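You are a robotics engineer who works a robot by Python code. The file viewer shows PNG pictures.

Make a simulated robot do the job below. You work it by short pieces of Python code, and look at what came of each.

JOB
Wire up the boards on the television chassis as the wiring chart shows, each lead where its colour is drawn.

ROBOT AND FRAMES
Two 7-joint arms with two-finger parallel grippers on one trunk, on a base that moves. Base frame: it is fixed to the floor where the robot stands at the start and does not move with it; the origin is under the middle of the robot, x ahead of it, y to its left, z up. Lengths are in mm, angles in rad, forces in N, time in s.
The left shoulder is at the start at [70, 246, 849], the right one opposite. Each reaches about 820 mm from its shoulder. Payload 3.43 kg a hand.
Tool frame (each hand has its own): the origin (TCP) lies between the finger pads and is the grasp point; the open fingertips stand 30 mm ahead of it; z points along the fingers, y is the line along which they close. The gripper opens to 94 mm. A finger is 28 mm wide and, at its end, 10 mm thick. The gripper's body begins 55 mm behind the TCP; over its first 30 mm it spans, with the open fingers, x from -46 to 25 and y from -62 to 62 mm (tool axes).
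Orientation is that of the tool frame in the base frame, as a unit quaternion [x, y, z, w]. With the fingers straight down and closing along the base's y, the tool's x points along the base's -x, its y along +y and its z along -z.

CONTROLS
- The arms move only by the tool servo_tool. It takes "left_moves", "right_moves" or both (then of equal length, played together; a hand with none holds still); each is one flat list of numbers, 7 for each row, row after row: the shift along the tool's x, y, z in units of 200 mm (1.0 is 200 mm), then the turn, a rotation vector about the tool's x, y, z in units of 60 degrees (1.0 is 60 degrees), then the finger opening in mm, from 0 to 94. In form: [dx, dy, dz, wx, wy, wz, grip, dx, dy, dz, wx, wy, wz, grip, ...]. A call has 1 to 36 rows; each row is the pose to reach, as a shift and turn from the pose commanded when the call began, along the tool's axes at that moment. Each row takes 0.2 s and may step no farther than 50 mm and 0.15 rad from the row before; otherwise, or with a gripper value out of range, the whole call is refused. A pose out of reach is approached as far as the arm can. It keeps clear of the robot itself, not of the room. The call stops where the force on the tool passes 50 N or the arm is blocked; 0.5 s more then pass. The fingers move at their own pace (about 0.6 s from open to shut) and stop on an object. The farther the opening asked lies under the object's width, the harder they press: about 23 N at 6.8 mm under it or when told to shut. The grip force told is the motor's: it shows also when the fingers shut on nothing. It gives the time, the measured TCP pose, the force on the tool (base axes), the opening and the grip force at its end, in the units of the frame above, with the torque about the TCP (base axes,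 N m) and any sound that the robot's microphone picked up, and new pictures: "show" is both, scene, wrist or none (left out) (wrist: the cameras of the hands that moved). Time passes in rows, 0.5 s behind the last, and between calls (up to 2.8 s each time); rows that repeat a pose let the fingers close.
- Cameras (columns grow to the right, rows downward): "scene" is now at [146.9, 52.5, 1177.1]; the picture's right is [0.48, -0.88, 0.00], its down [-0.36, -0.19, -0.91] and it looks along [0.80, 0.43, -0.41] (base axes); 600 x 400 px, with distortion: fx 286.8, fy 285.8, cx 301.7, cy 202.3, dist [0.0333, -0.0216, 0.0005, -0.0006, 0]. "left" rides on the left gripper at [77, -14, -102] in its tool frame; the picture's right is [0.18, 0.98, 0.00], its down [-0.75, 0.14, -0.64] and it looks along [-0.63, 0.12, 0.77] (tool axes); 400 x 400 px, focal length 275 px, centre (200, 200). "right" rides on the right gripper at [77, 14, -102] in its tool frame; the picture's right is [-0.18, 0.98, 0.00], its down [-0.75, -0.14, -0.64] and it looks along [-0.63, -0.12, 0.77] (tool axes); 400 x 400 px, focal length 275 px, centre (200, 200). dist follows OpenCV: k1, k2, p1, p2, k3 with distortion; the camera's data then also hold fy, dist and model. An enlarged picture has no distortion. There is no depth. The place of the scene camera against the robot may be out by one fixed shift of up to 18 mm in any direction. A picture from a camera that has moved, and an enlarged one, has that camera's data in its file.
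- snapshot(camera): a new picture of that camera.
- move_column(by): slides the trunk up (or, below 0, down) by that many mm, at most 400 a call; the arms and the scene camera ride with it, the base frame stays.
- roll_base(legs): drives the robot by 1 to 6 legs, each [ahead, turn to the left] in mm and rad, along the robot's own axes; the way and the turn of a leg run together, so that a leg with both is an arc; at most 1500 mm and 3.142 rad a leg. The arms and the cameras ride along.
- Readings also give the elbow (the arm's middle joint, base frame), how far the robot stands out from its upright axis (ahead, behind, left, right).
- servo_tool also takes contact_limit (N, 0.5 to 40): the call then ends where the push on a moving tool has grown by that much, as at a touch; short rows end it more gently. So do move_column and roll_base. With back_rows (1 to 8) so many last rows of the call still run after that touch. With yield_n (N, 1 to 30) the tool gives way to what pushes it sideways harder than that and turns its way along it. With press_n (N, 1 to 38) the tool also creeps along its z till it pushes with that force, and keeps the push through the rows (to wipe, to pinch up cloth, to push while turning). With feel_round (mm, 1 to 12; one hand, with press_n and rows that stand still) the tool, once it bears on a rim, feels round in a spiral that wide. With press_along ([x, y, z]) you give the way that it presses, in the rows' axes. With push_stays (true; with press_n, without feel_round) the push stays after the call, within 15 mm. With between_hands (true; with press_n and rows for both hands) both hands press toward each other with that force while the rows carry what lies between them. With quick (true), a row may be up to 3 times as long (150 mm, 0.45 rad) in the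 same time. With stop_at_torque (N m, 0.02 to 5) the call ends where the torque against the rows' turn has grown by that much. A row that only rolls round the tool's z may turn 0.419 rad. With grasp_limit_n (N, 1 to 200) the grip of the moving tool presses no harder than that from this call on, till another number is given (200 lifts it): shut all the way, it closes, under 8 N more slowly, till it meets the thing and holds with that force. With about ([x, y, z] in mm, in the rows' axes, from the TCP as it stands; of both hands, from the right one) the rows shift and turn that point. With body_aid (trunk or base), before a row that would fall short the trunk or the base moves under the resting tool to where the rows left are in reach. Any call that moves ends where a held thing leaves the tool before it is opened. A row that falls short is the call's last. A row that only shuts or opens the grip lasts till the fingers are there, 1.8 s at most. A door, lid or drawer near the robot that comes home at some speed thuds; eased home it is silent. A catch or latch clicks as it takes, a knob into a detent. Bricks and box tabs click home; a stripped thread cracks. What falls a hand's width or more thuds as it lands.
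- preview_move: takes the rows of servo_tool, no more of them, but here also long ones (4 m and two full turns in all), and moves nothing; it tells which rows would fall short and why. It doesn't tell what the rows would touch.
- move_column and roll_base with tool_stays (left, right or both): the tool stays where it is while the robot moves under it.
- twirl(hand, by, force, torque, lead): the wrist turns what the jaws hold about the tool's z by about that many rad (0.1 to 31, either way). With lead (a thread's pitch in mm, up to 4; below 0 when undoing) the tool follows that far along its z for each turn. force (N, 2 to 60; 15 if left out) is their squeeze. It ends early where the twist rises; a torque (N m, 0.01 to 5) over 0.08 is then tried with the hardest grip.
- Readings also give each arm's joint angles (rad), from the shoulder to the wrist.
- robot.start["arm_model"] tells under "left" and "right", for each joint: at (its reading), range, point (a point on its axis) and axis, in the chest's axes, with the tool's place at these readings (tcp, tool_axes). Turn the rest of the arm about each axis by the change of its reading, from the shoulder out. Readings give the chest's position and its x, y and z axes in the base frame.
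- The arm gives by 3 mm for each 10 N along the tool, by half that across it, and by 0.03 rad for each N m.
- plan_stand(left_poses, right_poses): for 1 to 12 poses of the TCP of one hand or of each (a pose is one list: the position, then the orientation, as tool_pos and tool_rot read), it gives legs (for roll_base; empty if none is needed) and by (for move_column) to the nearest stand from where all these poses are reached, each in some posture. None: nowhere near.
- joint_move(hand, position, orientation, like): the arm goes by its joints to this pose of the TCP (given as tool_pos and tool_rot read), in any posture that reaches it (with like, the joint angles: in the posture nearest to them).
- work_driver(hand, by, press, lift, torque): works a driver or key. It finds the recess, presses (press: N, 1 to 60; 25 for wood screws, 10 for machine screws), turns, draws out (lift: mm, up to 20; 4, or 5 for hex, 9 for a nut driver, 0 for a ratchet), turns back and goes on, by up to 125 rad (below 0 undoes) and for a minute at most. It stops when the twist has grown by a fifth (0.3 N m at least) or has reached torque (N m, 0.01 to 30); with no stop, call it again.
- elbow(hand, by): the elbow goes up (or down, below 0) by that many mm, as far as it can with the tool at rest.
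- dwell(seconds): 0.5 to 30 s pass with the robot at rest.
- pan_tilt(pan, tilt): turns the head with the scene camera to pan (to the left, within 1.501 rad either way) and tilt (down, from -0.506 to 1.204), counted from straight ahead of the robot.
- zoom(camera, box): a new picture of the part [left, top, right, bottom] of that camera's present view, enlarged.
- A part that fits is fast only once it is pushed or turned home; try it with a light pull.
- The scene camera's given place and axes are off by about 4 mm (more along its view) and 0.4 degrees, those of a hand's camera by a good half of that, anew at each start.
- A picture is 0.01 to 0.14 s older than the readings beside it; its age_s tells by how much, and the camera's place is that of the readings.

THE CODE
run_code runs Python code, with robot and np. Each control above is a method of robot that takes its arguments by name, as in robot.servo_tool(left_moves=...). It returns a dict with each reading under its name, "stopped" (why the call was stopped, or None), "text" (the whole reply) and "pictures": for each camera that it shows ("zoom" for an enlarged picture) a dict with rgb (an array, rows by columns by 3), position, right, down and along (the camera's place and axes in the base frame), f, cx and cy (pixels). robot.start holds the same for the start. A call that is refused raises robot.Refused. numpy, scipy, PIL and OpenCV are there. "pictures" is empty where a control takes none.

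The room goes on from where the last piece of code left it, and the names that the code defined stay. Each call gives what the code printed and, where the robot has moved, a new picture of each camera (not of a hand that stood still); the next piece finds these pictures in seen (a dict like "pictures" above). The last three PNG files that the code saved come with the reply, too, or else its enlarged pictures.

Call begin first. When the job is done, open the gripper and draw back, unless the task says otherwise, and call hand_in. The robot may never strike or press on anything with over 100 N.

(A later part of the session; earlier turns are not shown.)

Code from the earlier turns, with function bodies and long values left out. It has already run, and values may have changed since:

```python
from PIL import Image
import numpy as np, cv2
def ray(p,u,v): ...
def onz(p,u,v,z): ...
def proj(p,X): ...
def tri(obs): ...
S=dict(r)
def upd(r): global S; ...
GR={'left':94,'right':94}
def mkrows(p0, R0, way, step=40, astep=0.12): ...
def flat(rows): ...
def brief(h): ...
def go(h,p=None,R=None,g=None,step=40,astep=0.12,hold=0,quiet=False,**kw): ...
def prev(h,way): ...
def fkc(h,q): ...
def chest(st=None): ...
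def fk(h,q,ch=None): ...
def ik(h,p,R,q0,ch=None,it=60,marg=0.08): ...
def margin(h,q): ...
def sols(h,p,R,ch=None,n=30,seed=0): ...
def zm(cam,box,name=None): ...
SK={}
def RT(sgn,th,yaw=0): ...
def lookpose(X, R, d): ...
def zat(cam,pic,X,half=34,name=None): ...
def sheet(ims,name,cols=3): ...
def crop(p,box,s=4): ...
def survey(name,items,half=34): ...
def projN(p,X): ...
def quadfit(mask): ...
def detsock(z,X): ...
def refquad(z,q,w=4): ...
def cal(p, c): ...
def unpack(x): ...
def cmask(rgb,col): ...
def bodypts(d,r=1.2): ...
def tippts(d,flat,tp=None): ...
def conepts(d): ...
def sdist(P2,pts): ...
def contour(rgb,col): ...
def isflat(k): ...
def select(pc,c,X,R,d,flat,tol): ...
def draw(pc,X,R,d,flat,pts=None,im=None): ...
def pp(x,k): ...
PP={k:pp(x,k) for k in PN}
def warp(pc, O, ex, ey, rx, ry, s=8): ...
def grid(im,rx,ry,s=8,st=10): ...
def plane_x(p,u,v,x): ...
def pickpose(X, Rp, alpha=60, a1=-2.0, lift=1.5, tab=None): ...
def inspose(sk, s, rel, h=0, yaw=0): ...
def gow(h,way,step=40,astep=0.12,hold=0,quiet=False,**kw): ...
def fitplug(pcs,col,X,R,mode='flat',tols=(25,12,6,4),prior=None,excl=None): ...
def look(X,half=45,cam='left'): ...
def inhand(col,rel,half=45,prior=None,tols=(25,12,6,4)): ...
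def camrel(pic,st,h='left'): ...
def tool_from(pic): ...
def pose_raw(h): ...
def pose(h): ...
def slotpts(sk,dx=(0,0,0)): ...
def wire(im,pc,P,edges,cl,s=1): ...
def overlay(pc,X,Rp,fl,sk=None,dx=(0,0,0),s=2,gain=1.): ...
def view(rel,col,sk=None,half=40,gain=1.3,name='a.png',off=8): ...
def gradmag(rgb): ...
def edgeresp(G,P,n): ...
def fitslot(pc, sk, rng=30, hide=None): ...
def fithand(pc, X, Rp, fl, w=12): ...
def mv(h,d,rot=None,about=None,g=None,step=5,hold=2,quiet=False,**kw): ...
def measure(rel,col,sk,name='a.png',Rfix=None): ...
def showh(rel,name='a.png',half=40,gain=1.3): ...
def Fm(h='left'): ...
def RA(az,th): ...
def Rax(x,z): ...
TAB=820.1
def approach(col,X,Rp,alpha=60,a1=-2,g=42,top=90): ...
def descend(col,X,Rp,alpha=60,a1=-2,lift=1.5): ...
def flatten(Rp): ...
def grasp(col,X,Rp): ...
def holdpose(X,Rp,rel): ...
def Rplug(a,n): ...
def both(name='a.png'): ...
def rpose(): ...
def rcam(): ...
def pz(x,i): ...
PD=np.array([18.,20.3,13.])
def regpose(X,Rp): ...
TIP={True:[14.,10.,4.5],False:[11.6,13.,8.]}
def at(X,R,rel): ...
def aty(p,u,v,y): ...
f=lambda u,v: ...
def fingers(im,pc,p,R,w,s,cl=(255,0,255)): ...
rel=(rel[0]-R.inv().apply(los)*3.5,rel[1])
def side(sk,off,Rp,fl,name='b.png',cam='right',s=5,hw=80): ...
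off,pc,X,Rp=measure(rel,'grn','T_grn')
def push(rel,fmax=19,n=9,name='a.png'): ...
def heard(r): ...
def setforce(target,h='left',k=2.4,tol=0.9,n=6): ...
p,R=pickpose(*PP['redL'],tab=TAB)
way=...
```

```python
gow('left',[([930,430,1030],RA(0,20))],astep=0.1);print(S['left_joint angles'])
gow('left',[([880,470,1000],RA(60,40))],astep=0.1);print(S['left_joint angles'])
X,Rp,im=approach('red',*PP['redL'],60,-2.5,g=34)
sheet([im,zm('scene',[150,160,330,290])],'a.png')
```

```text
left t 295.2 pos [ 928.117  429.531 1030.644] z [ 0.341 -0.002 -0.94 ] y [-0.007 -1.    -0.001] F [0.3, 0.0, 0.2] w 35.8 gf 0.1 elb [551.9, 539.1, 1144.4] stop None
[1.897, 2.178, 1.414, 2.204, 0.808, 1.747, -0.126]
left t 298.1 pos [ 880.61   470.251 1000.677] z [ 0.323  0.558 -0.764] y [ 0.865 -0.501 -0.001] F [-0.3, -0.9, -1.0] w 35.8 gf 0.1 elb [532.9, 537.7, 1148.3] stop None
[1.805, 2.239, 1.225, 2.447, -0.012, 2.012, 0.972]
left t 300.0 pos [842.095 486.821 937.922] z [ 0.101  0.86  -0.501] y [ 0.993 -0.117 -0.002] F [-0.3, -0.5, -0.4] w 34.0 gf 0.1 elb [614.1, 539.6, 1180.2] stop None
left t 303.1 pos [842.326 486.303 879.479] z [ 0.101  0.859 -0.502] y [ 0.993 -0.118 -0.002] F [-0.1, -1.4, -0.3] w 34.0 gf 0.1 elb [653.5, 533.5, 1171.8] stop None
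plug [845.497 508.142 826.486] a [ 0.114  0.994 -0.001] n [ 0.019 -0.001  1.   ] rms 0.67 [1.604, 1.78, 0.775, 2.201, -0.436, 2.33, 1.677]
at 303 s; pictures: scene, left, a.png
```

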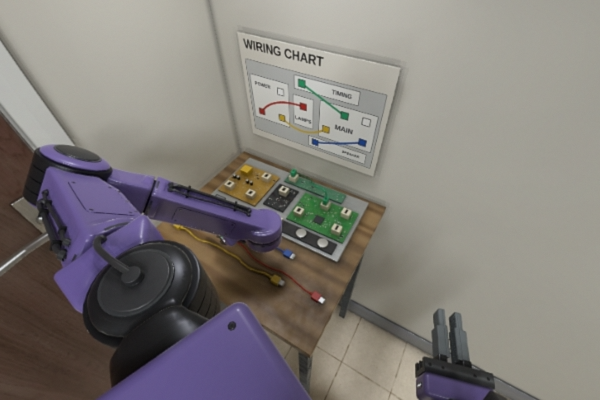

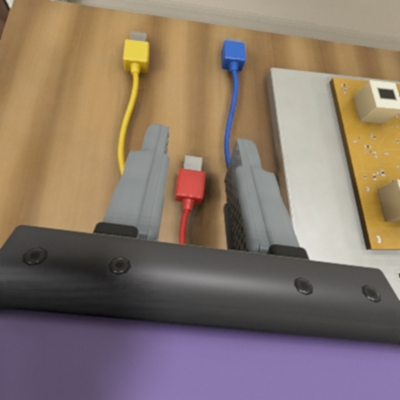

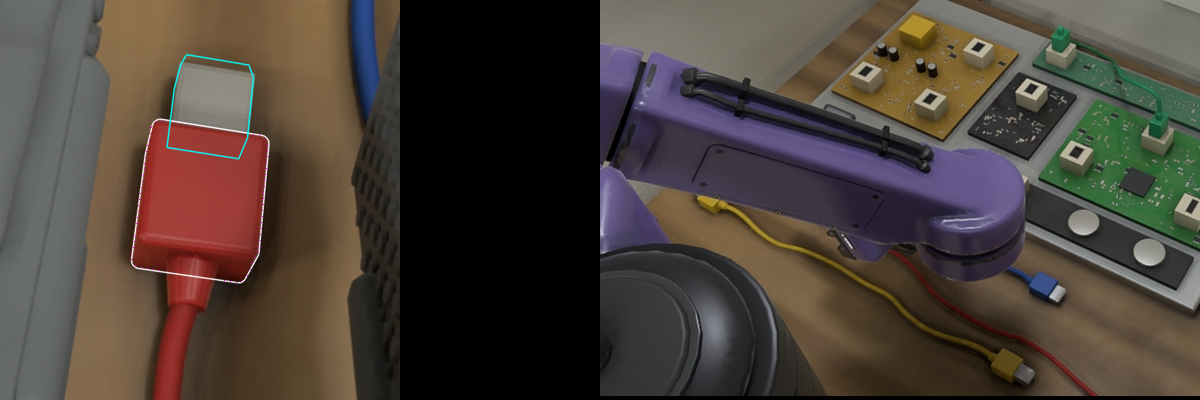

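```python
def descend(col,X,Rp,alpha=60,a1=-2.5,lift=1.5):
    p,R=pickpose(X,Rp,alpha,a1,lift,tab=TAB)
    go('left',p+[0,0,7],R,hold=3,step=6,contact_limit=3)
    if S['stopped']: return X,Rp,look(X,45)['rgb']
    pc=look(X,45);X,Rp,ims,x,e=fitplug([pc],col,X,flatten(Rp),prior=[20,20,2,.01,.01,.5])
    p,R=pickpose(X,Rp,alpha,a1,lift,tab=(TAB+X[2]-6.5)/2)
    go('left',p,R,hold=3,step=1.5,contact_limit=3)
    pc=look(X,45);X,Rp,ims,x,e=fitplug([pc],col,X,flatten(Rp),prior=[20,20,2,.01,.01,.5])
    p,R=pose('left');rel=(R.inv().apply(X-p),R.inv()*Rp)
    print('plug',X,'a',Rp.apply([0,1,0]),'n',Rp.apply([0,0,1]),'rms',round(e,2),'rel',rel[0],'width axis in tool',rel[1].apply([1,0,0]))
    return X,Rp,ims[0]
X,Rp,im=descend('red',X,Rp)
if not S['stopped']:
    rel=grasp('red',X,Rp)
    mv('left',[0,0,30],step=6)
    pc,X,Rp=view(rel,'red')
sheet([im],'b.png')
```

```text
left t 304.8 pos [842.478 486.137 854.197] z [ 0.097  0.862 -0.498] y [ 0.994 -0.11   0.004] F [-0.3, 0.5, 0.2] w 34.0 gf 0.0 elb [674.9, 525.9, 1169.5] stop None
left t 306.4 pos [842.713 487.076 849.45 ] z [ 0.102  0.859 -0.502] y [ 0.993 -0.119 -0.003] F [0.5, 0.2, 0.3] w 34.0 gf 0.0 elb [677.9, 525.5, 1174.1] stop None
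plug [844.597 507.99  827.326] a [ 0.129  0.992 -0.001] n [ 0.015 -0.001  1.   ] rms 1.57 rel [-8.597 -0.55  29.261] width axis in tool [-0.014  1.    -0.003]
before closing [-8.22  -0.582 28.792] [-0.005  1.    -0.013] rms 1.59
left t 308.8 pos [842.372 487.026 848.923] z [ 0.101  0.859 -0.502] y [ 0.993 -0.119 -0.004] F [1.0, -0.2, 0.5] w 17.0 gf 22.6 elb [677.9, 525.5, 1174.1] stop None
    left_mean force: [0.17, -0.08, -0.17]
    right_mean force: [0.09, 0.24, 0.14]
left t 310.3 pos [843.065 486.851 879.224] z [ 0.102  0.858 -0.503] y [ 0.993 -0.119 -0.002] F [0.2, -0.4, -0.1] w 17.0 gf 22.8 elb [649.3, 530.1, 1170.0] stop None
    left_mean force: [0.01, -0.33, 0.61]
    right_mean force: [0.19, -0.07, 0.23]
plug [845.896 507.413 857.64 ] axis [ 0.119  0.993 -0.001] width [ 0.993 -0.119 -0.002] zoomf 1373.4 215.0 420.0
at 310 s; pictures: scene, left, a.png, b.png
```

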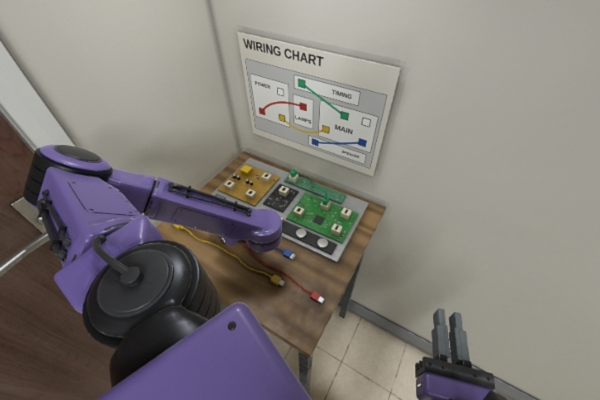

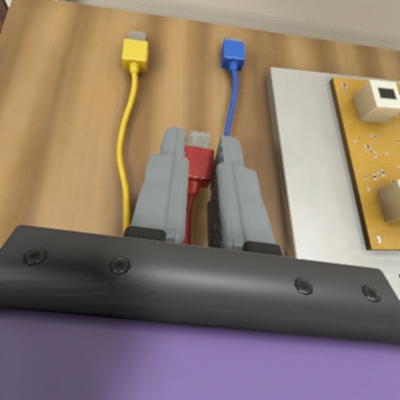

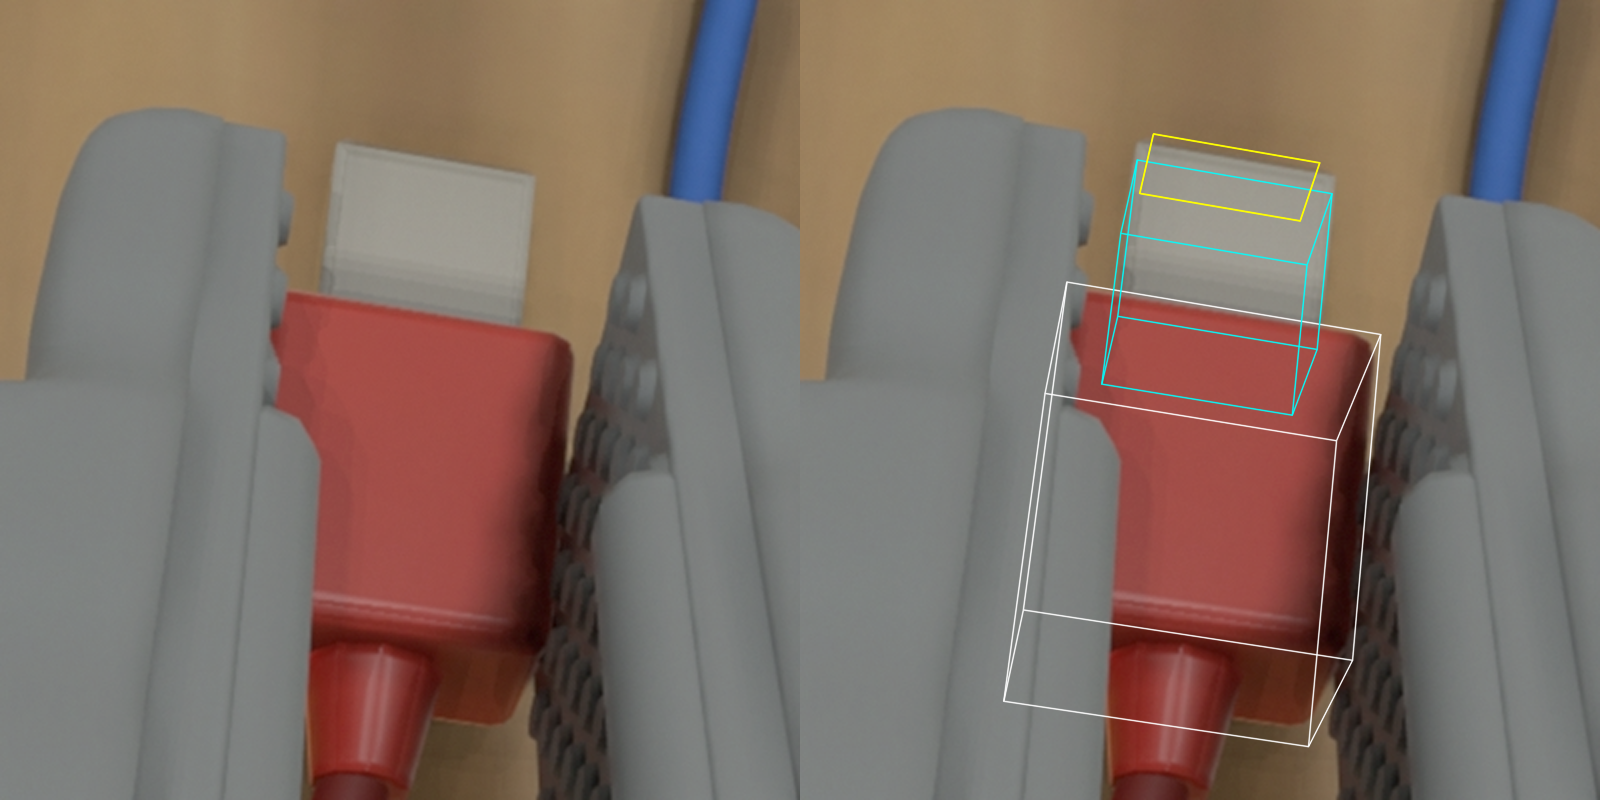

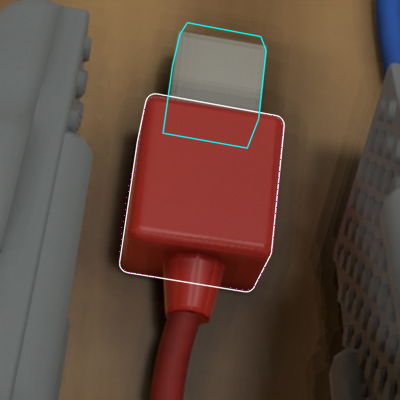

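```python
gow('left',[at([855,580,940],RA(85,58),rel)],step=8,hold=2)
za=zm('scene',[180,180,360,320])
gow('left',[at([855,610,1030],RA(85,55),rel)],step=7,hold=2);print(S['left_joint angles'])
zb=zm('scene',[150,160,330,300]);zc=look([840,400,830],70,'right')
sheet([za,zb,zc],'a.png')
```

```text
left t 313.6 pos [852.259 558.921 962.628] z [ 0.072  0.849 -0.524] y [ 0.997 -0.083  0.003] F [-0.1, -0.1, -0.3] w 17.0 gf 22.6 elb [560.6, 540.1, 1176.3] stop None
left t 317.0 pos [ 852.973  591.751 1051.49 ] z [ 0.071  0.817 -0.573] y [ 0.996 -0.085  0.002] F [0.4, -0.5, -0.1] w 17.0 gf 23.1 elb [521.7, 535.9, 1177.8] stop None
[1.651, 2.265, 1.417, 2.255, -0.265, 2.25, 0.974]
at 317 s; pictures: scene, left, a.png
```

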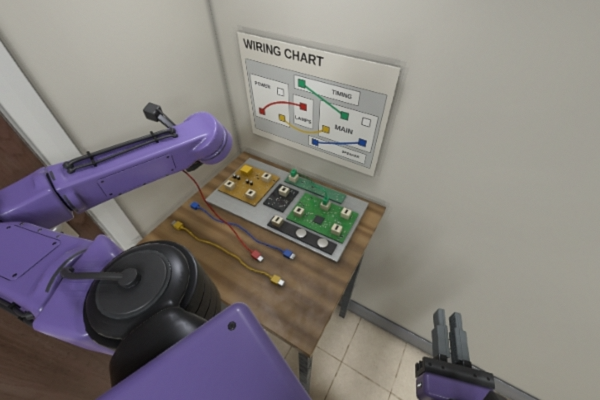

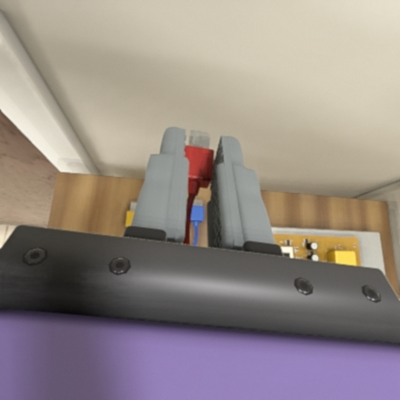

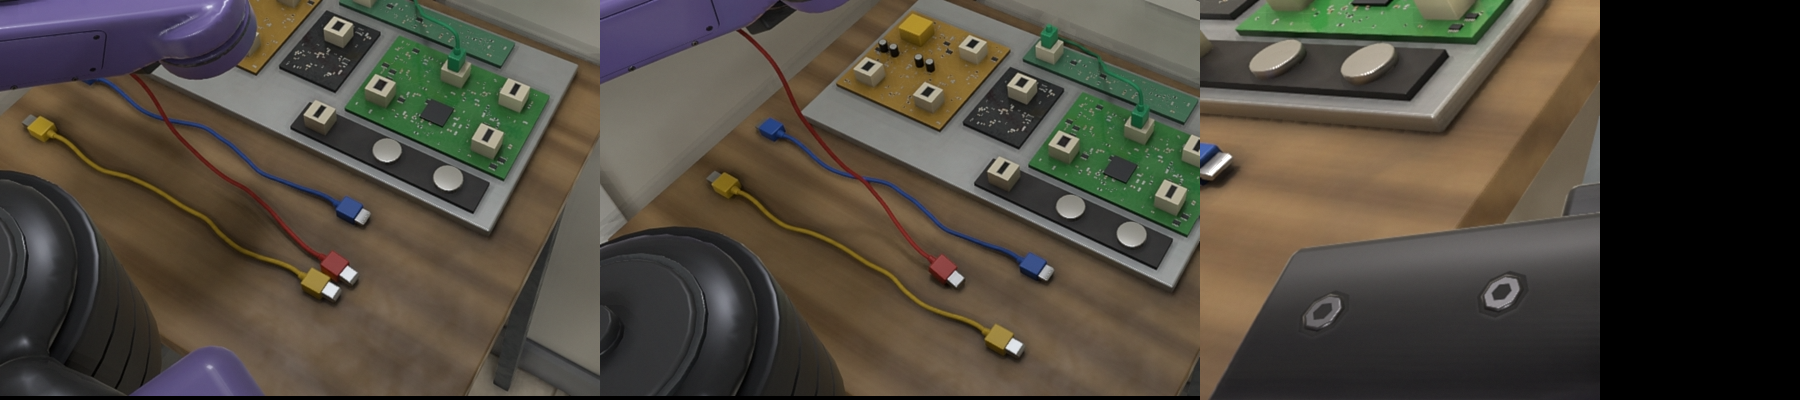

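```python
gow('left',[at([853,615,1085],RA(85,55),rel)],step=6,hold=2);print(S['left_joint angles'])
za=zm('scene',[150,160,330,300]);print(onz(zb,345,268,833))
W=[at([870,570,1050],RA(60,45),rel),at([900,540,1010],RA(0,30),rel),at([925,535,985],RA(-45,15),rel),at([955,550,950],RA(-90,0),rel),at([987,575,915],RA(-90,-30),rel)]
print(prev('left',[(a,b,0) for a,b in W])['text'])
gow('left',W[:2],step=12,astep=0.07,hold=2);print(S['left_joint angles'])
zb=zm('scene',[150,160,330,300]);sheet([za,zb],'a.png')
```

```text
left t 319.5 pos [ 851.32   597.224 1111.224] z [ 0.073  0.812 -0.579] y [ 0.996 -0.093 -0.004] F [0.5, -0.4, -0.3] w 17.0 gf 22.9 elb [517.0, 538.0, 1189.9] stop None
[1.611, 2.274, 1.63, 2.253, -0.218, 2.346, 0.787]
[827.04  366.431 833.   ]
every row is in reach
left t 324.8 pos [ 894.07   540.74  1038.143] z [ 0.5    0.003 -0.866] y [ 0.003 -1.    -0.001] F [-0.5, 0.0, 0.0] w 17.0 gf 22.7 elb [474.1, 512.0, 1118.1] stop None
[1.957, 2.478, 1.478, 2.103, 0.908, 1.583, -0.461]
at 325 s; pictures: scene, left, a.png
```

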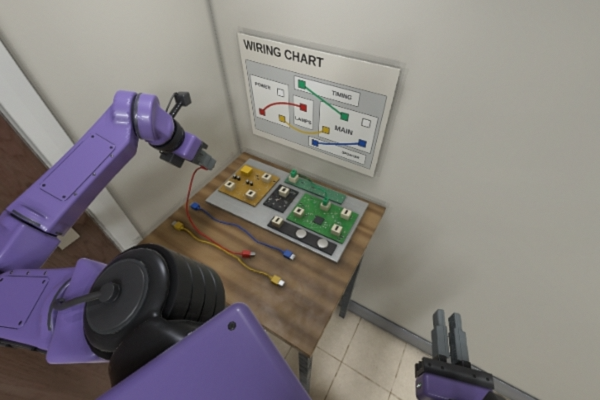

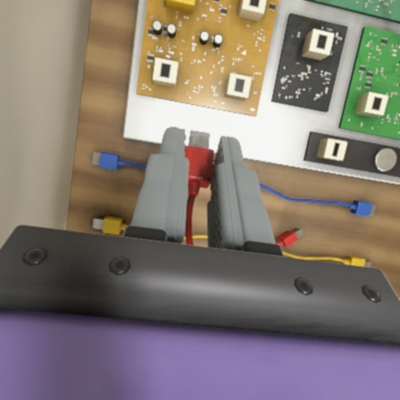

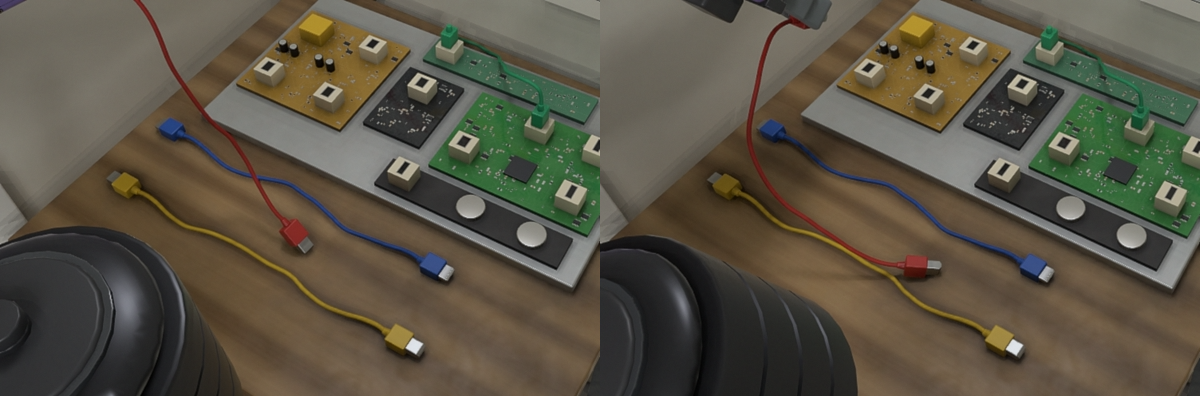

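```python
gow('left',W[2:4],step=12,astep=0.07,hold=1);print(S['left_joint angles'])
za=zm('scene',[150,160,330,300])
gow('left',W[4:],step=10,astep=0.05,hold=2,contact_limit=5);print(S['left_joint angles'])
zb=zm('scene',[150,160,330,300]);sheet([za,zb],'a.png')
```

```text
left t 330.1 pos [954.551 541.826 978.121] z [ 0.004 -0.002 -1.   ] y [-1.    -0.    -0.004] F [0.0, -0.8, -0.4] w 17.0 gf 22.9 elb [620.8, 538.9, 1195.8] stop None
[1.55, 1.918, 1.504, 1.611, 1.021, 1.787, -2.044]
left t 332.8 pos [988.834 552.613 935.732] z [-0.004  0.499 -0.866] y [-1.    -0.003  0.003] F [0.0, 0.1, -1.1] w 17.0 gf 23.0 elb [673.9, 527.8, 1196.1] stop None
[1.412, 1.724, 1.438, 1.642, 0.527, 1.773, -1.712]
at 333 s; pictures: scene, left, a.png
```

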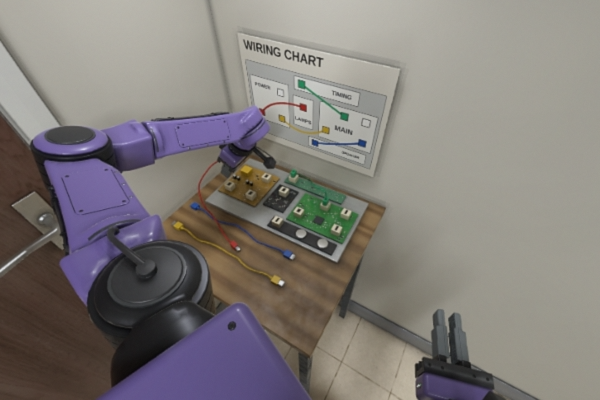

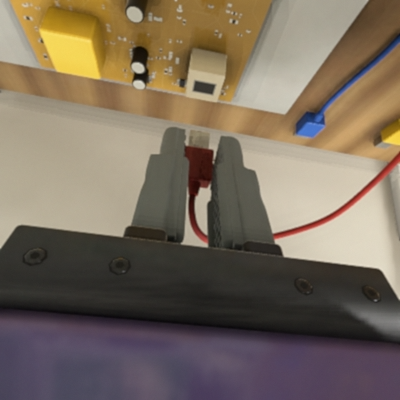

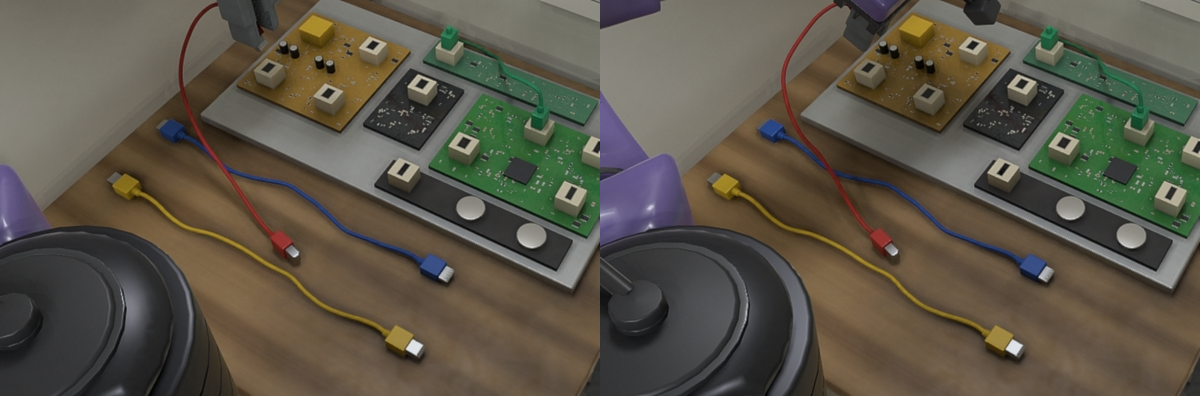

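```python
def Rh(az,dip=0):
    az=np.radians(az);d=np.radians(dip);return Rax([0,0,1],[np.cos(az)*np.cos(d),np.sin(az)*np.cos(d),-np.sin(d)])
way=[([790,100,950],Rh(35),60),([755,290,925],Rh(50),60)]
t=prev('right',way)['text'];print(t)
if 'every' in t:
    GR['right']=60;gow('right',[w[:2] for w in way],step=20,hold=2,contact_limit=8);print(S['right_joint angles'])
pi,Ri=at(SK['P_red']+[0,0,10+13+12],RA(-90,-30),rel)
Ri=Rplug([0,0,-1],[0,-1,0])*rel[1].inv();pi=SK['P_red']+[0,0,35]-Ri.apply(rel[0])
go('left',pi,Ri,step=6,hold=3,contact_limit=4)
def measure(rel,col,sk,name='a.png',fw=14):
    p,R=pose('left');X=p+R.apply(rel[0]);Rp=R*rel[1]
    pc=look(X+Rp.apply([0,fw if isflat(col) else fw+5,0]),46);dx,e=fitslot(pc,sk);fl=isflat(col)
    Image.fromarray(overlay(pc,X,Rp,fl,sk,dx,gain=1.3)).save(name)
    off=X+Rp.apply([0,PD[1]/2+TIP[fl][1],0])-SK[sk]-dx
    los=X+Rp.apply([0,20,0])-pc['position'];los/=np.linalg.norm(los)
    print('slot dx',dx,'rms',round(e,2),'tip-slot',off,'los',los,'axis',Rp.apply([0,1,0]),'width',Rp.apply([1,0,0]))
    return off,pc,X,Rp
off,pc,X,Rp=measure(rel,'red','P_red')
zr=side('P_red',off,Rp,False,s=4,hw=100)
```

```text
every row is in reach
right t 349.9 pos [755.  291.4 926.4] z [0.645 0.765 0.004] y [ 0.765 -0.645  0.005] F [0.1, -0.5, 0.1] w 60.3 gf 0.0 elb [593.8, -185.6, 993.0] stop None
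[0.759, -0.248, 1.234, 1.47, -1.152, 0.766, 1.587]
left t 351.5 pos [986.511 553.436 913.95 ] z [ 0.007  0.501 -0.865] y [-1.     0.007 -0.004] F [0.2, 0.2, -0.5] w 17.0 gf 23.0 elb [677.3, 525.8, 1192.5] stop None
slot dx [ 0.534 -1.786 -1.629] rms 0.2 tip-slot [-1.408  1.649 12.883] los [-0.071  0.837 -0.543] axis [ 0.004 -0.001 -1.   ] width [-1.     0.007 -0.004]
at 352 s; pictures: scene, right, left, a.png, b.png
```

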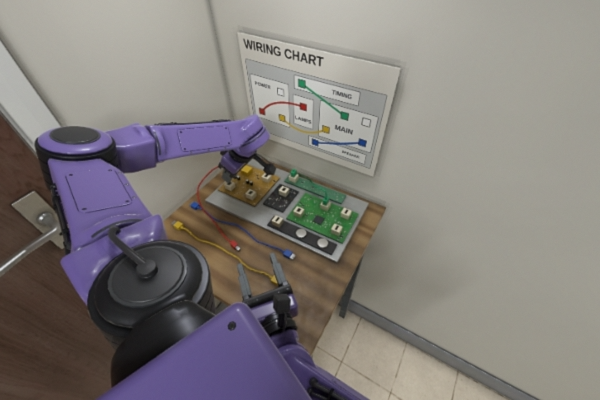

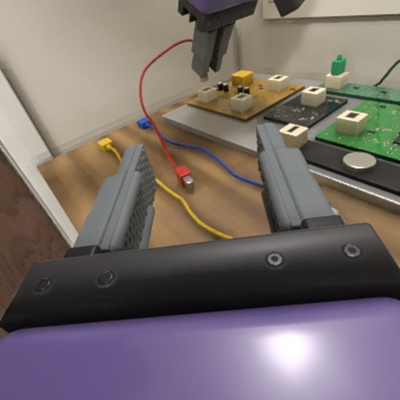

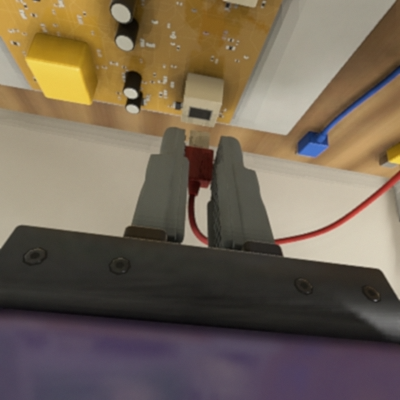

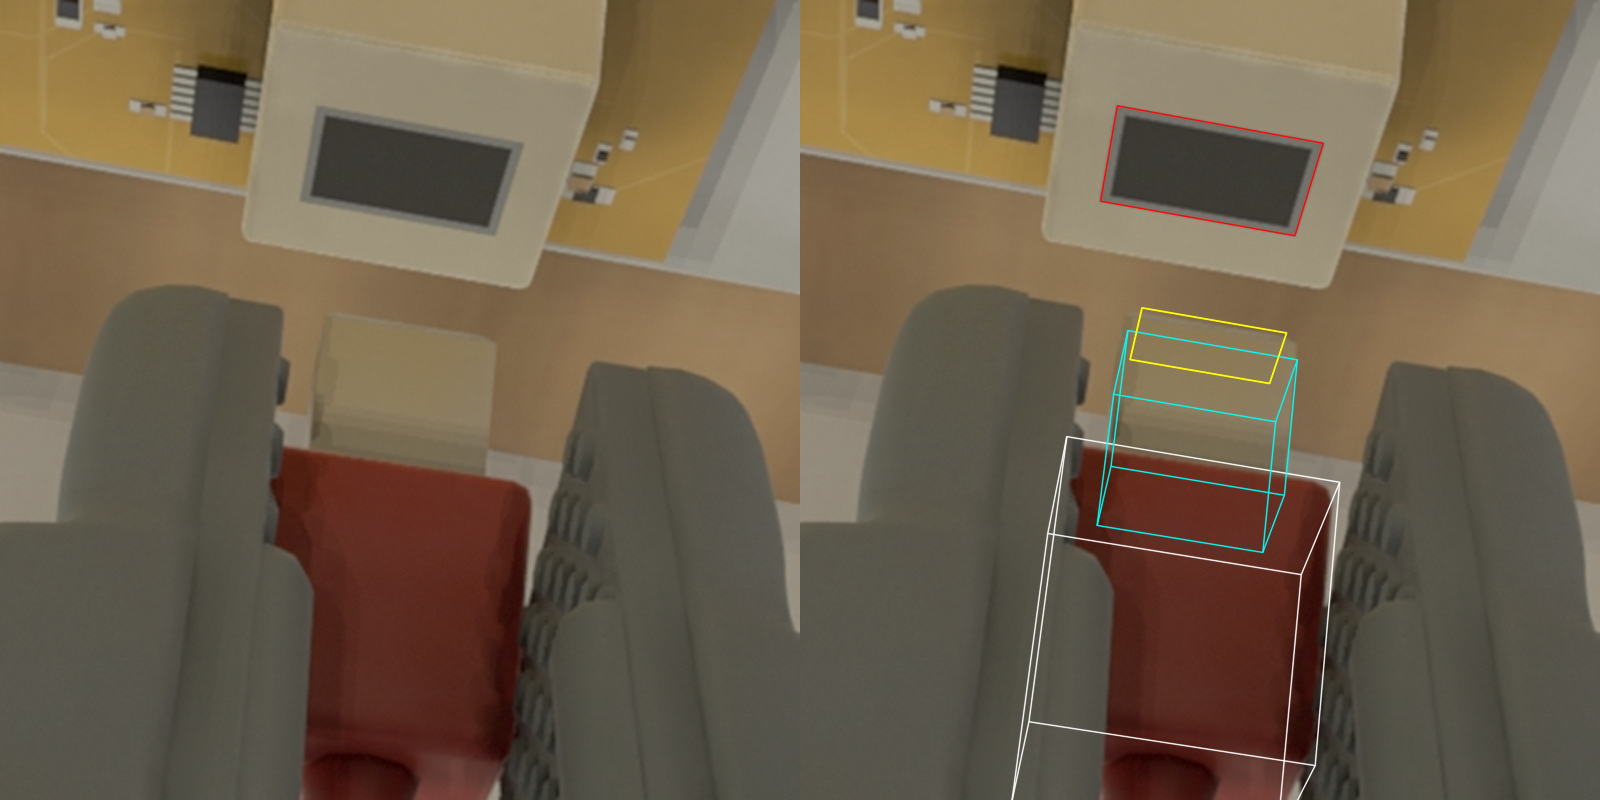

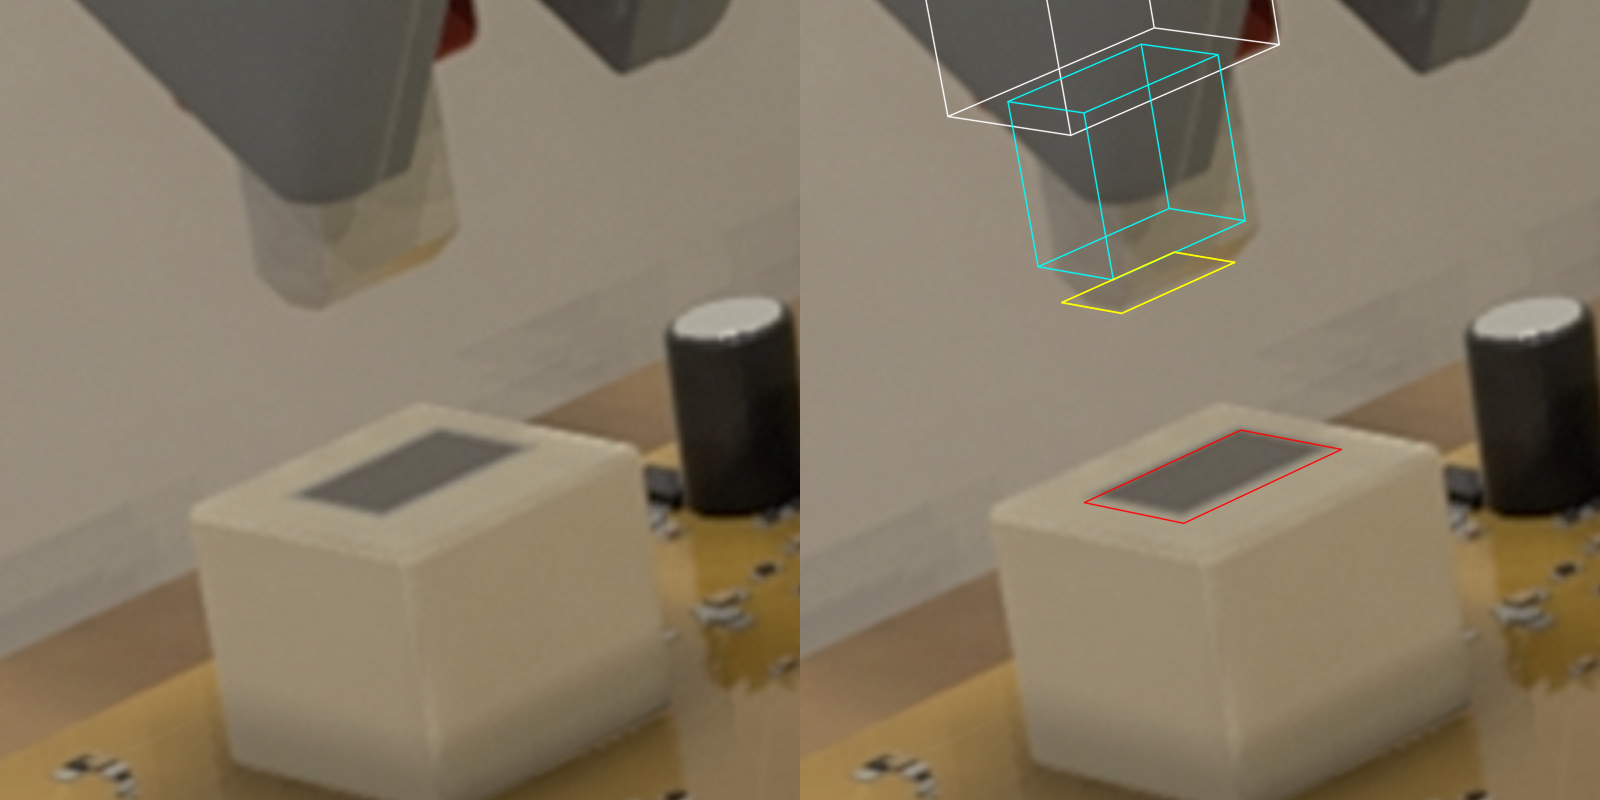

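```python
def shiftrel(rel,pc,X,d):
    los=X-pc['position'];los/=np.linalg.norm(los);R=pose('left')[1]
    return (rel[0]-R.inv().apply(los)*d,rel[1])
rel=shiftrel(rel,pc,X,1.6)
mv('left',[1.3,-0.2,-8.5],step=3,contact_limit=3)
off,pc,X,Rp=measure(rel,'red','P_red')
zr=side('P_red',np.array([0,0,4.8]),Rp,False,s=4,hw=100)
```

```text
left t 352.7 pos [987.638 554.775 906.375] z [ 0.007  0.503 -0.864] y [-1.     0.007 -0.004] F [0.2, 0.6, 0.6] w 17.0 gf 22.8 elb [679.2, 526.2, 1189.6] stop None
    left_mean force: [0.14, 0.33, -0.41]
    right_mean force: [0.15, 0.2, -0.12]
slot dx [ 0.625 -0.602 -0.65 ] rms 0.19 tip-slot [-0.245  0.499  5.105] los [-0.071  0.838 -0.542] axis [ 0.004  0.002 -1.   ] width [-1.     0.007 -0.004]
at 353 s; pictures: scene, left, a.png, b.png
```

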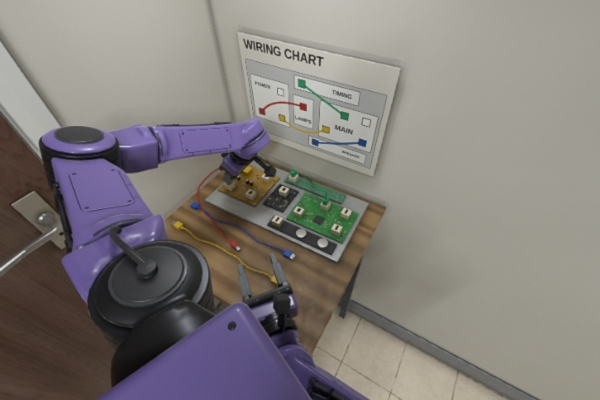

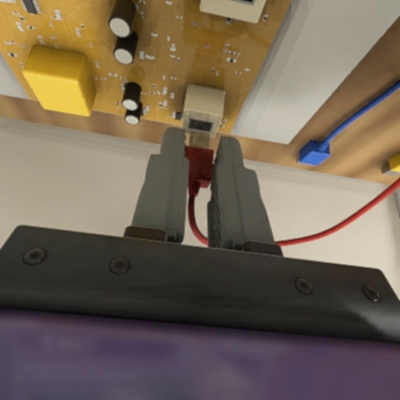

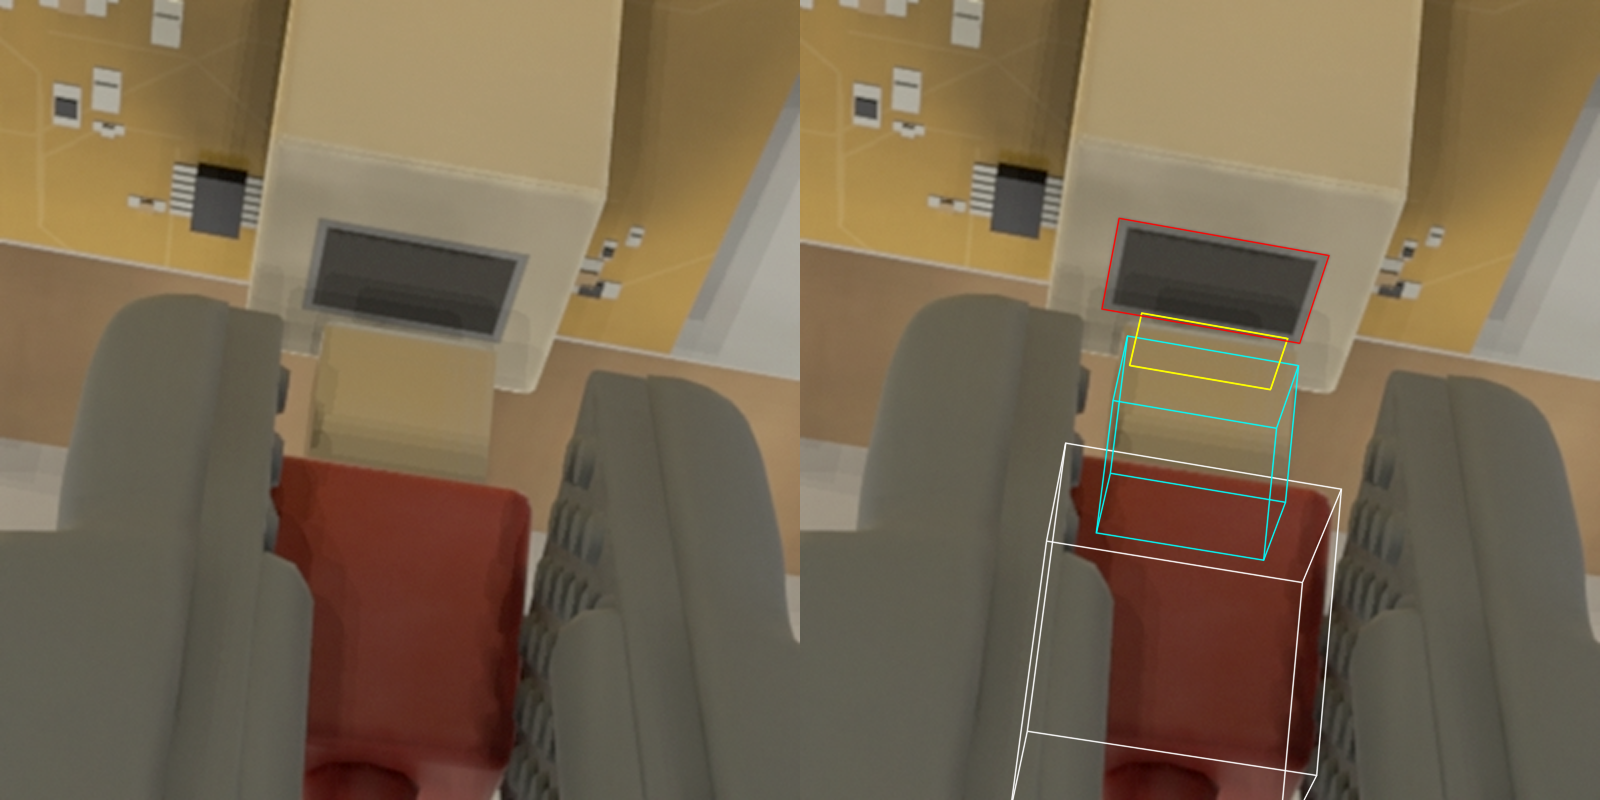

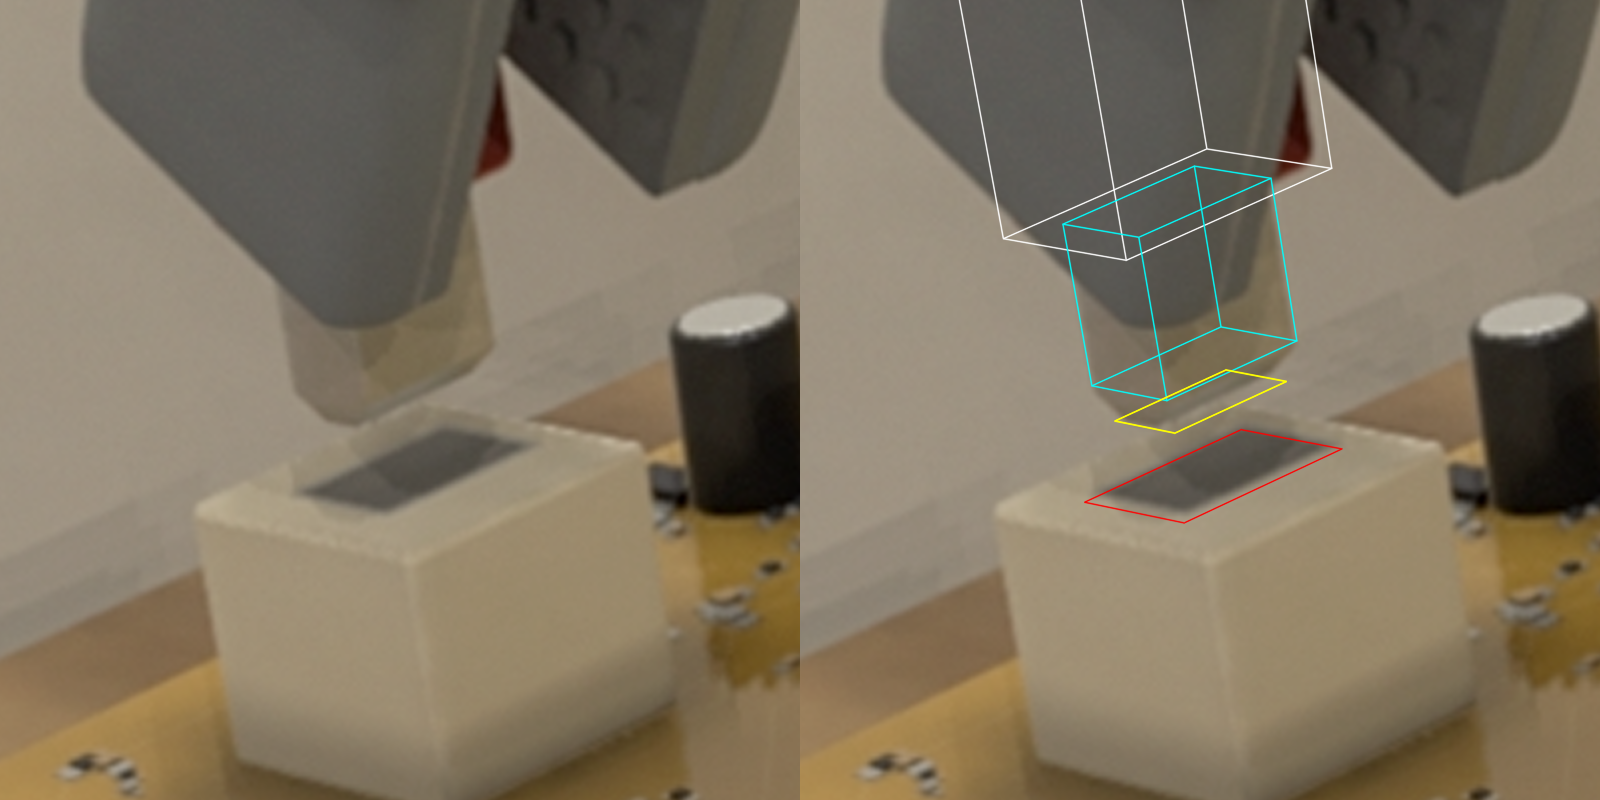

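```python
def enter(h,depth=5):
    z0=pose('left')[0][2]
    r=mv('left',[0,0,-(h+depth)],step=0.7,contact_limit=4)
    z1=pose('left')[0][2];print('went',round(z0-z1,1),'of',h+depth,heard(r));return z0-z1-h
mv('left',[0.15,-0.1,-1.2])
d=enter(4.0,5.5)
if d>2: push(rel,n=10)
else: showh(rel)
zr=side('P_red',np.array([0,0,-13.]),Rp,False,s=4,hw=100)
```

```text
left t 353.4 pos [987.875 553.918 905.129] z [ 0.008  0.502 -0.865] y [-1.     0.007 -0.004] F [-0.7, 0.5, 0.3] w 17.0 gf 23.6 elb [679.2, 526.2, 1189.6] stop None
    left_mean force: [0.0, 0.3, -0.36]
    right_mean force: [0.11, -0.3, 0.17]
left t 356.8 pos [989.085 552.952 896.947] z [ 0.008  0.505 -0.863] y [-1.     0.007 -0.005] F [-0.8, 0.1, 3.5] w 17.0 gf 23.0 elb [684.1, 522.1, 1190.4] stop None
    left_mean force: [-0.4, -0.11, 3.47]
    right_mean force: [0.17, 0.56, -0.02]
went 8.2 of 9.5 []
[988.139 554.608 894.84 ] [-0.59  0.28  3.41] [0.12, 0.0, 0.04] 17.0 None []
[986.965 552.212 892.418] [-0.34  0.59  6.14] [0.18, -0.02, 0.0] 17.0 None []
[988.785 552.938 892.118] [-0.05  1.12  8.93] [0.25, -0.01, 0.04] 17.0 None []
[988.709 553.511 889.745] [0.03 1.04 9.08] [0.25, -0.03, 0.03] 17.0 None []
[988.25  552.311 888.335] [0.34 0.96 8.89] [0.2, -0.04, -0.01] 17.0 None ['heard: snap']
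[987.948 553.036 887.833] [-0.37  1.83 13.46] [0.39, 0.01, 0.01] 17.0 None []
[987.869 552.777 887.854] [ 0.32  1.86 17.89] [0.47, 0.04, 0.0] 17.0 None []
[987.753 552.765 887.75 ] [ 0.18  2.25 21.71] [0.54, 0.02, 0.04] 17.0 None []
at 370 s; pictures: scene, right, left, a.png, b.png
```

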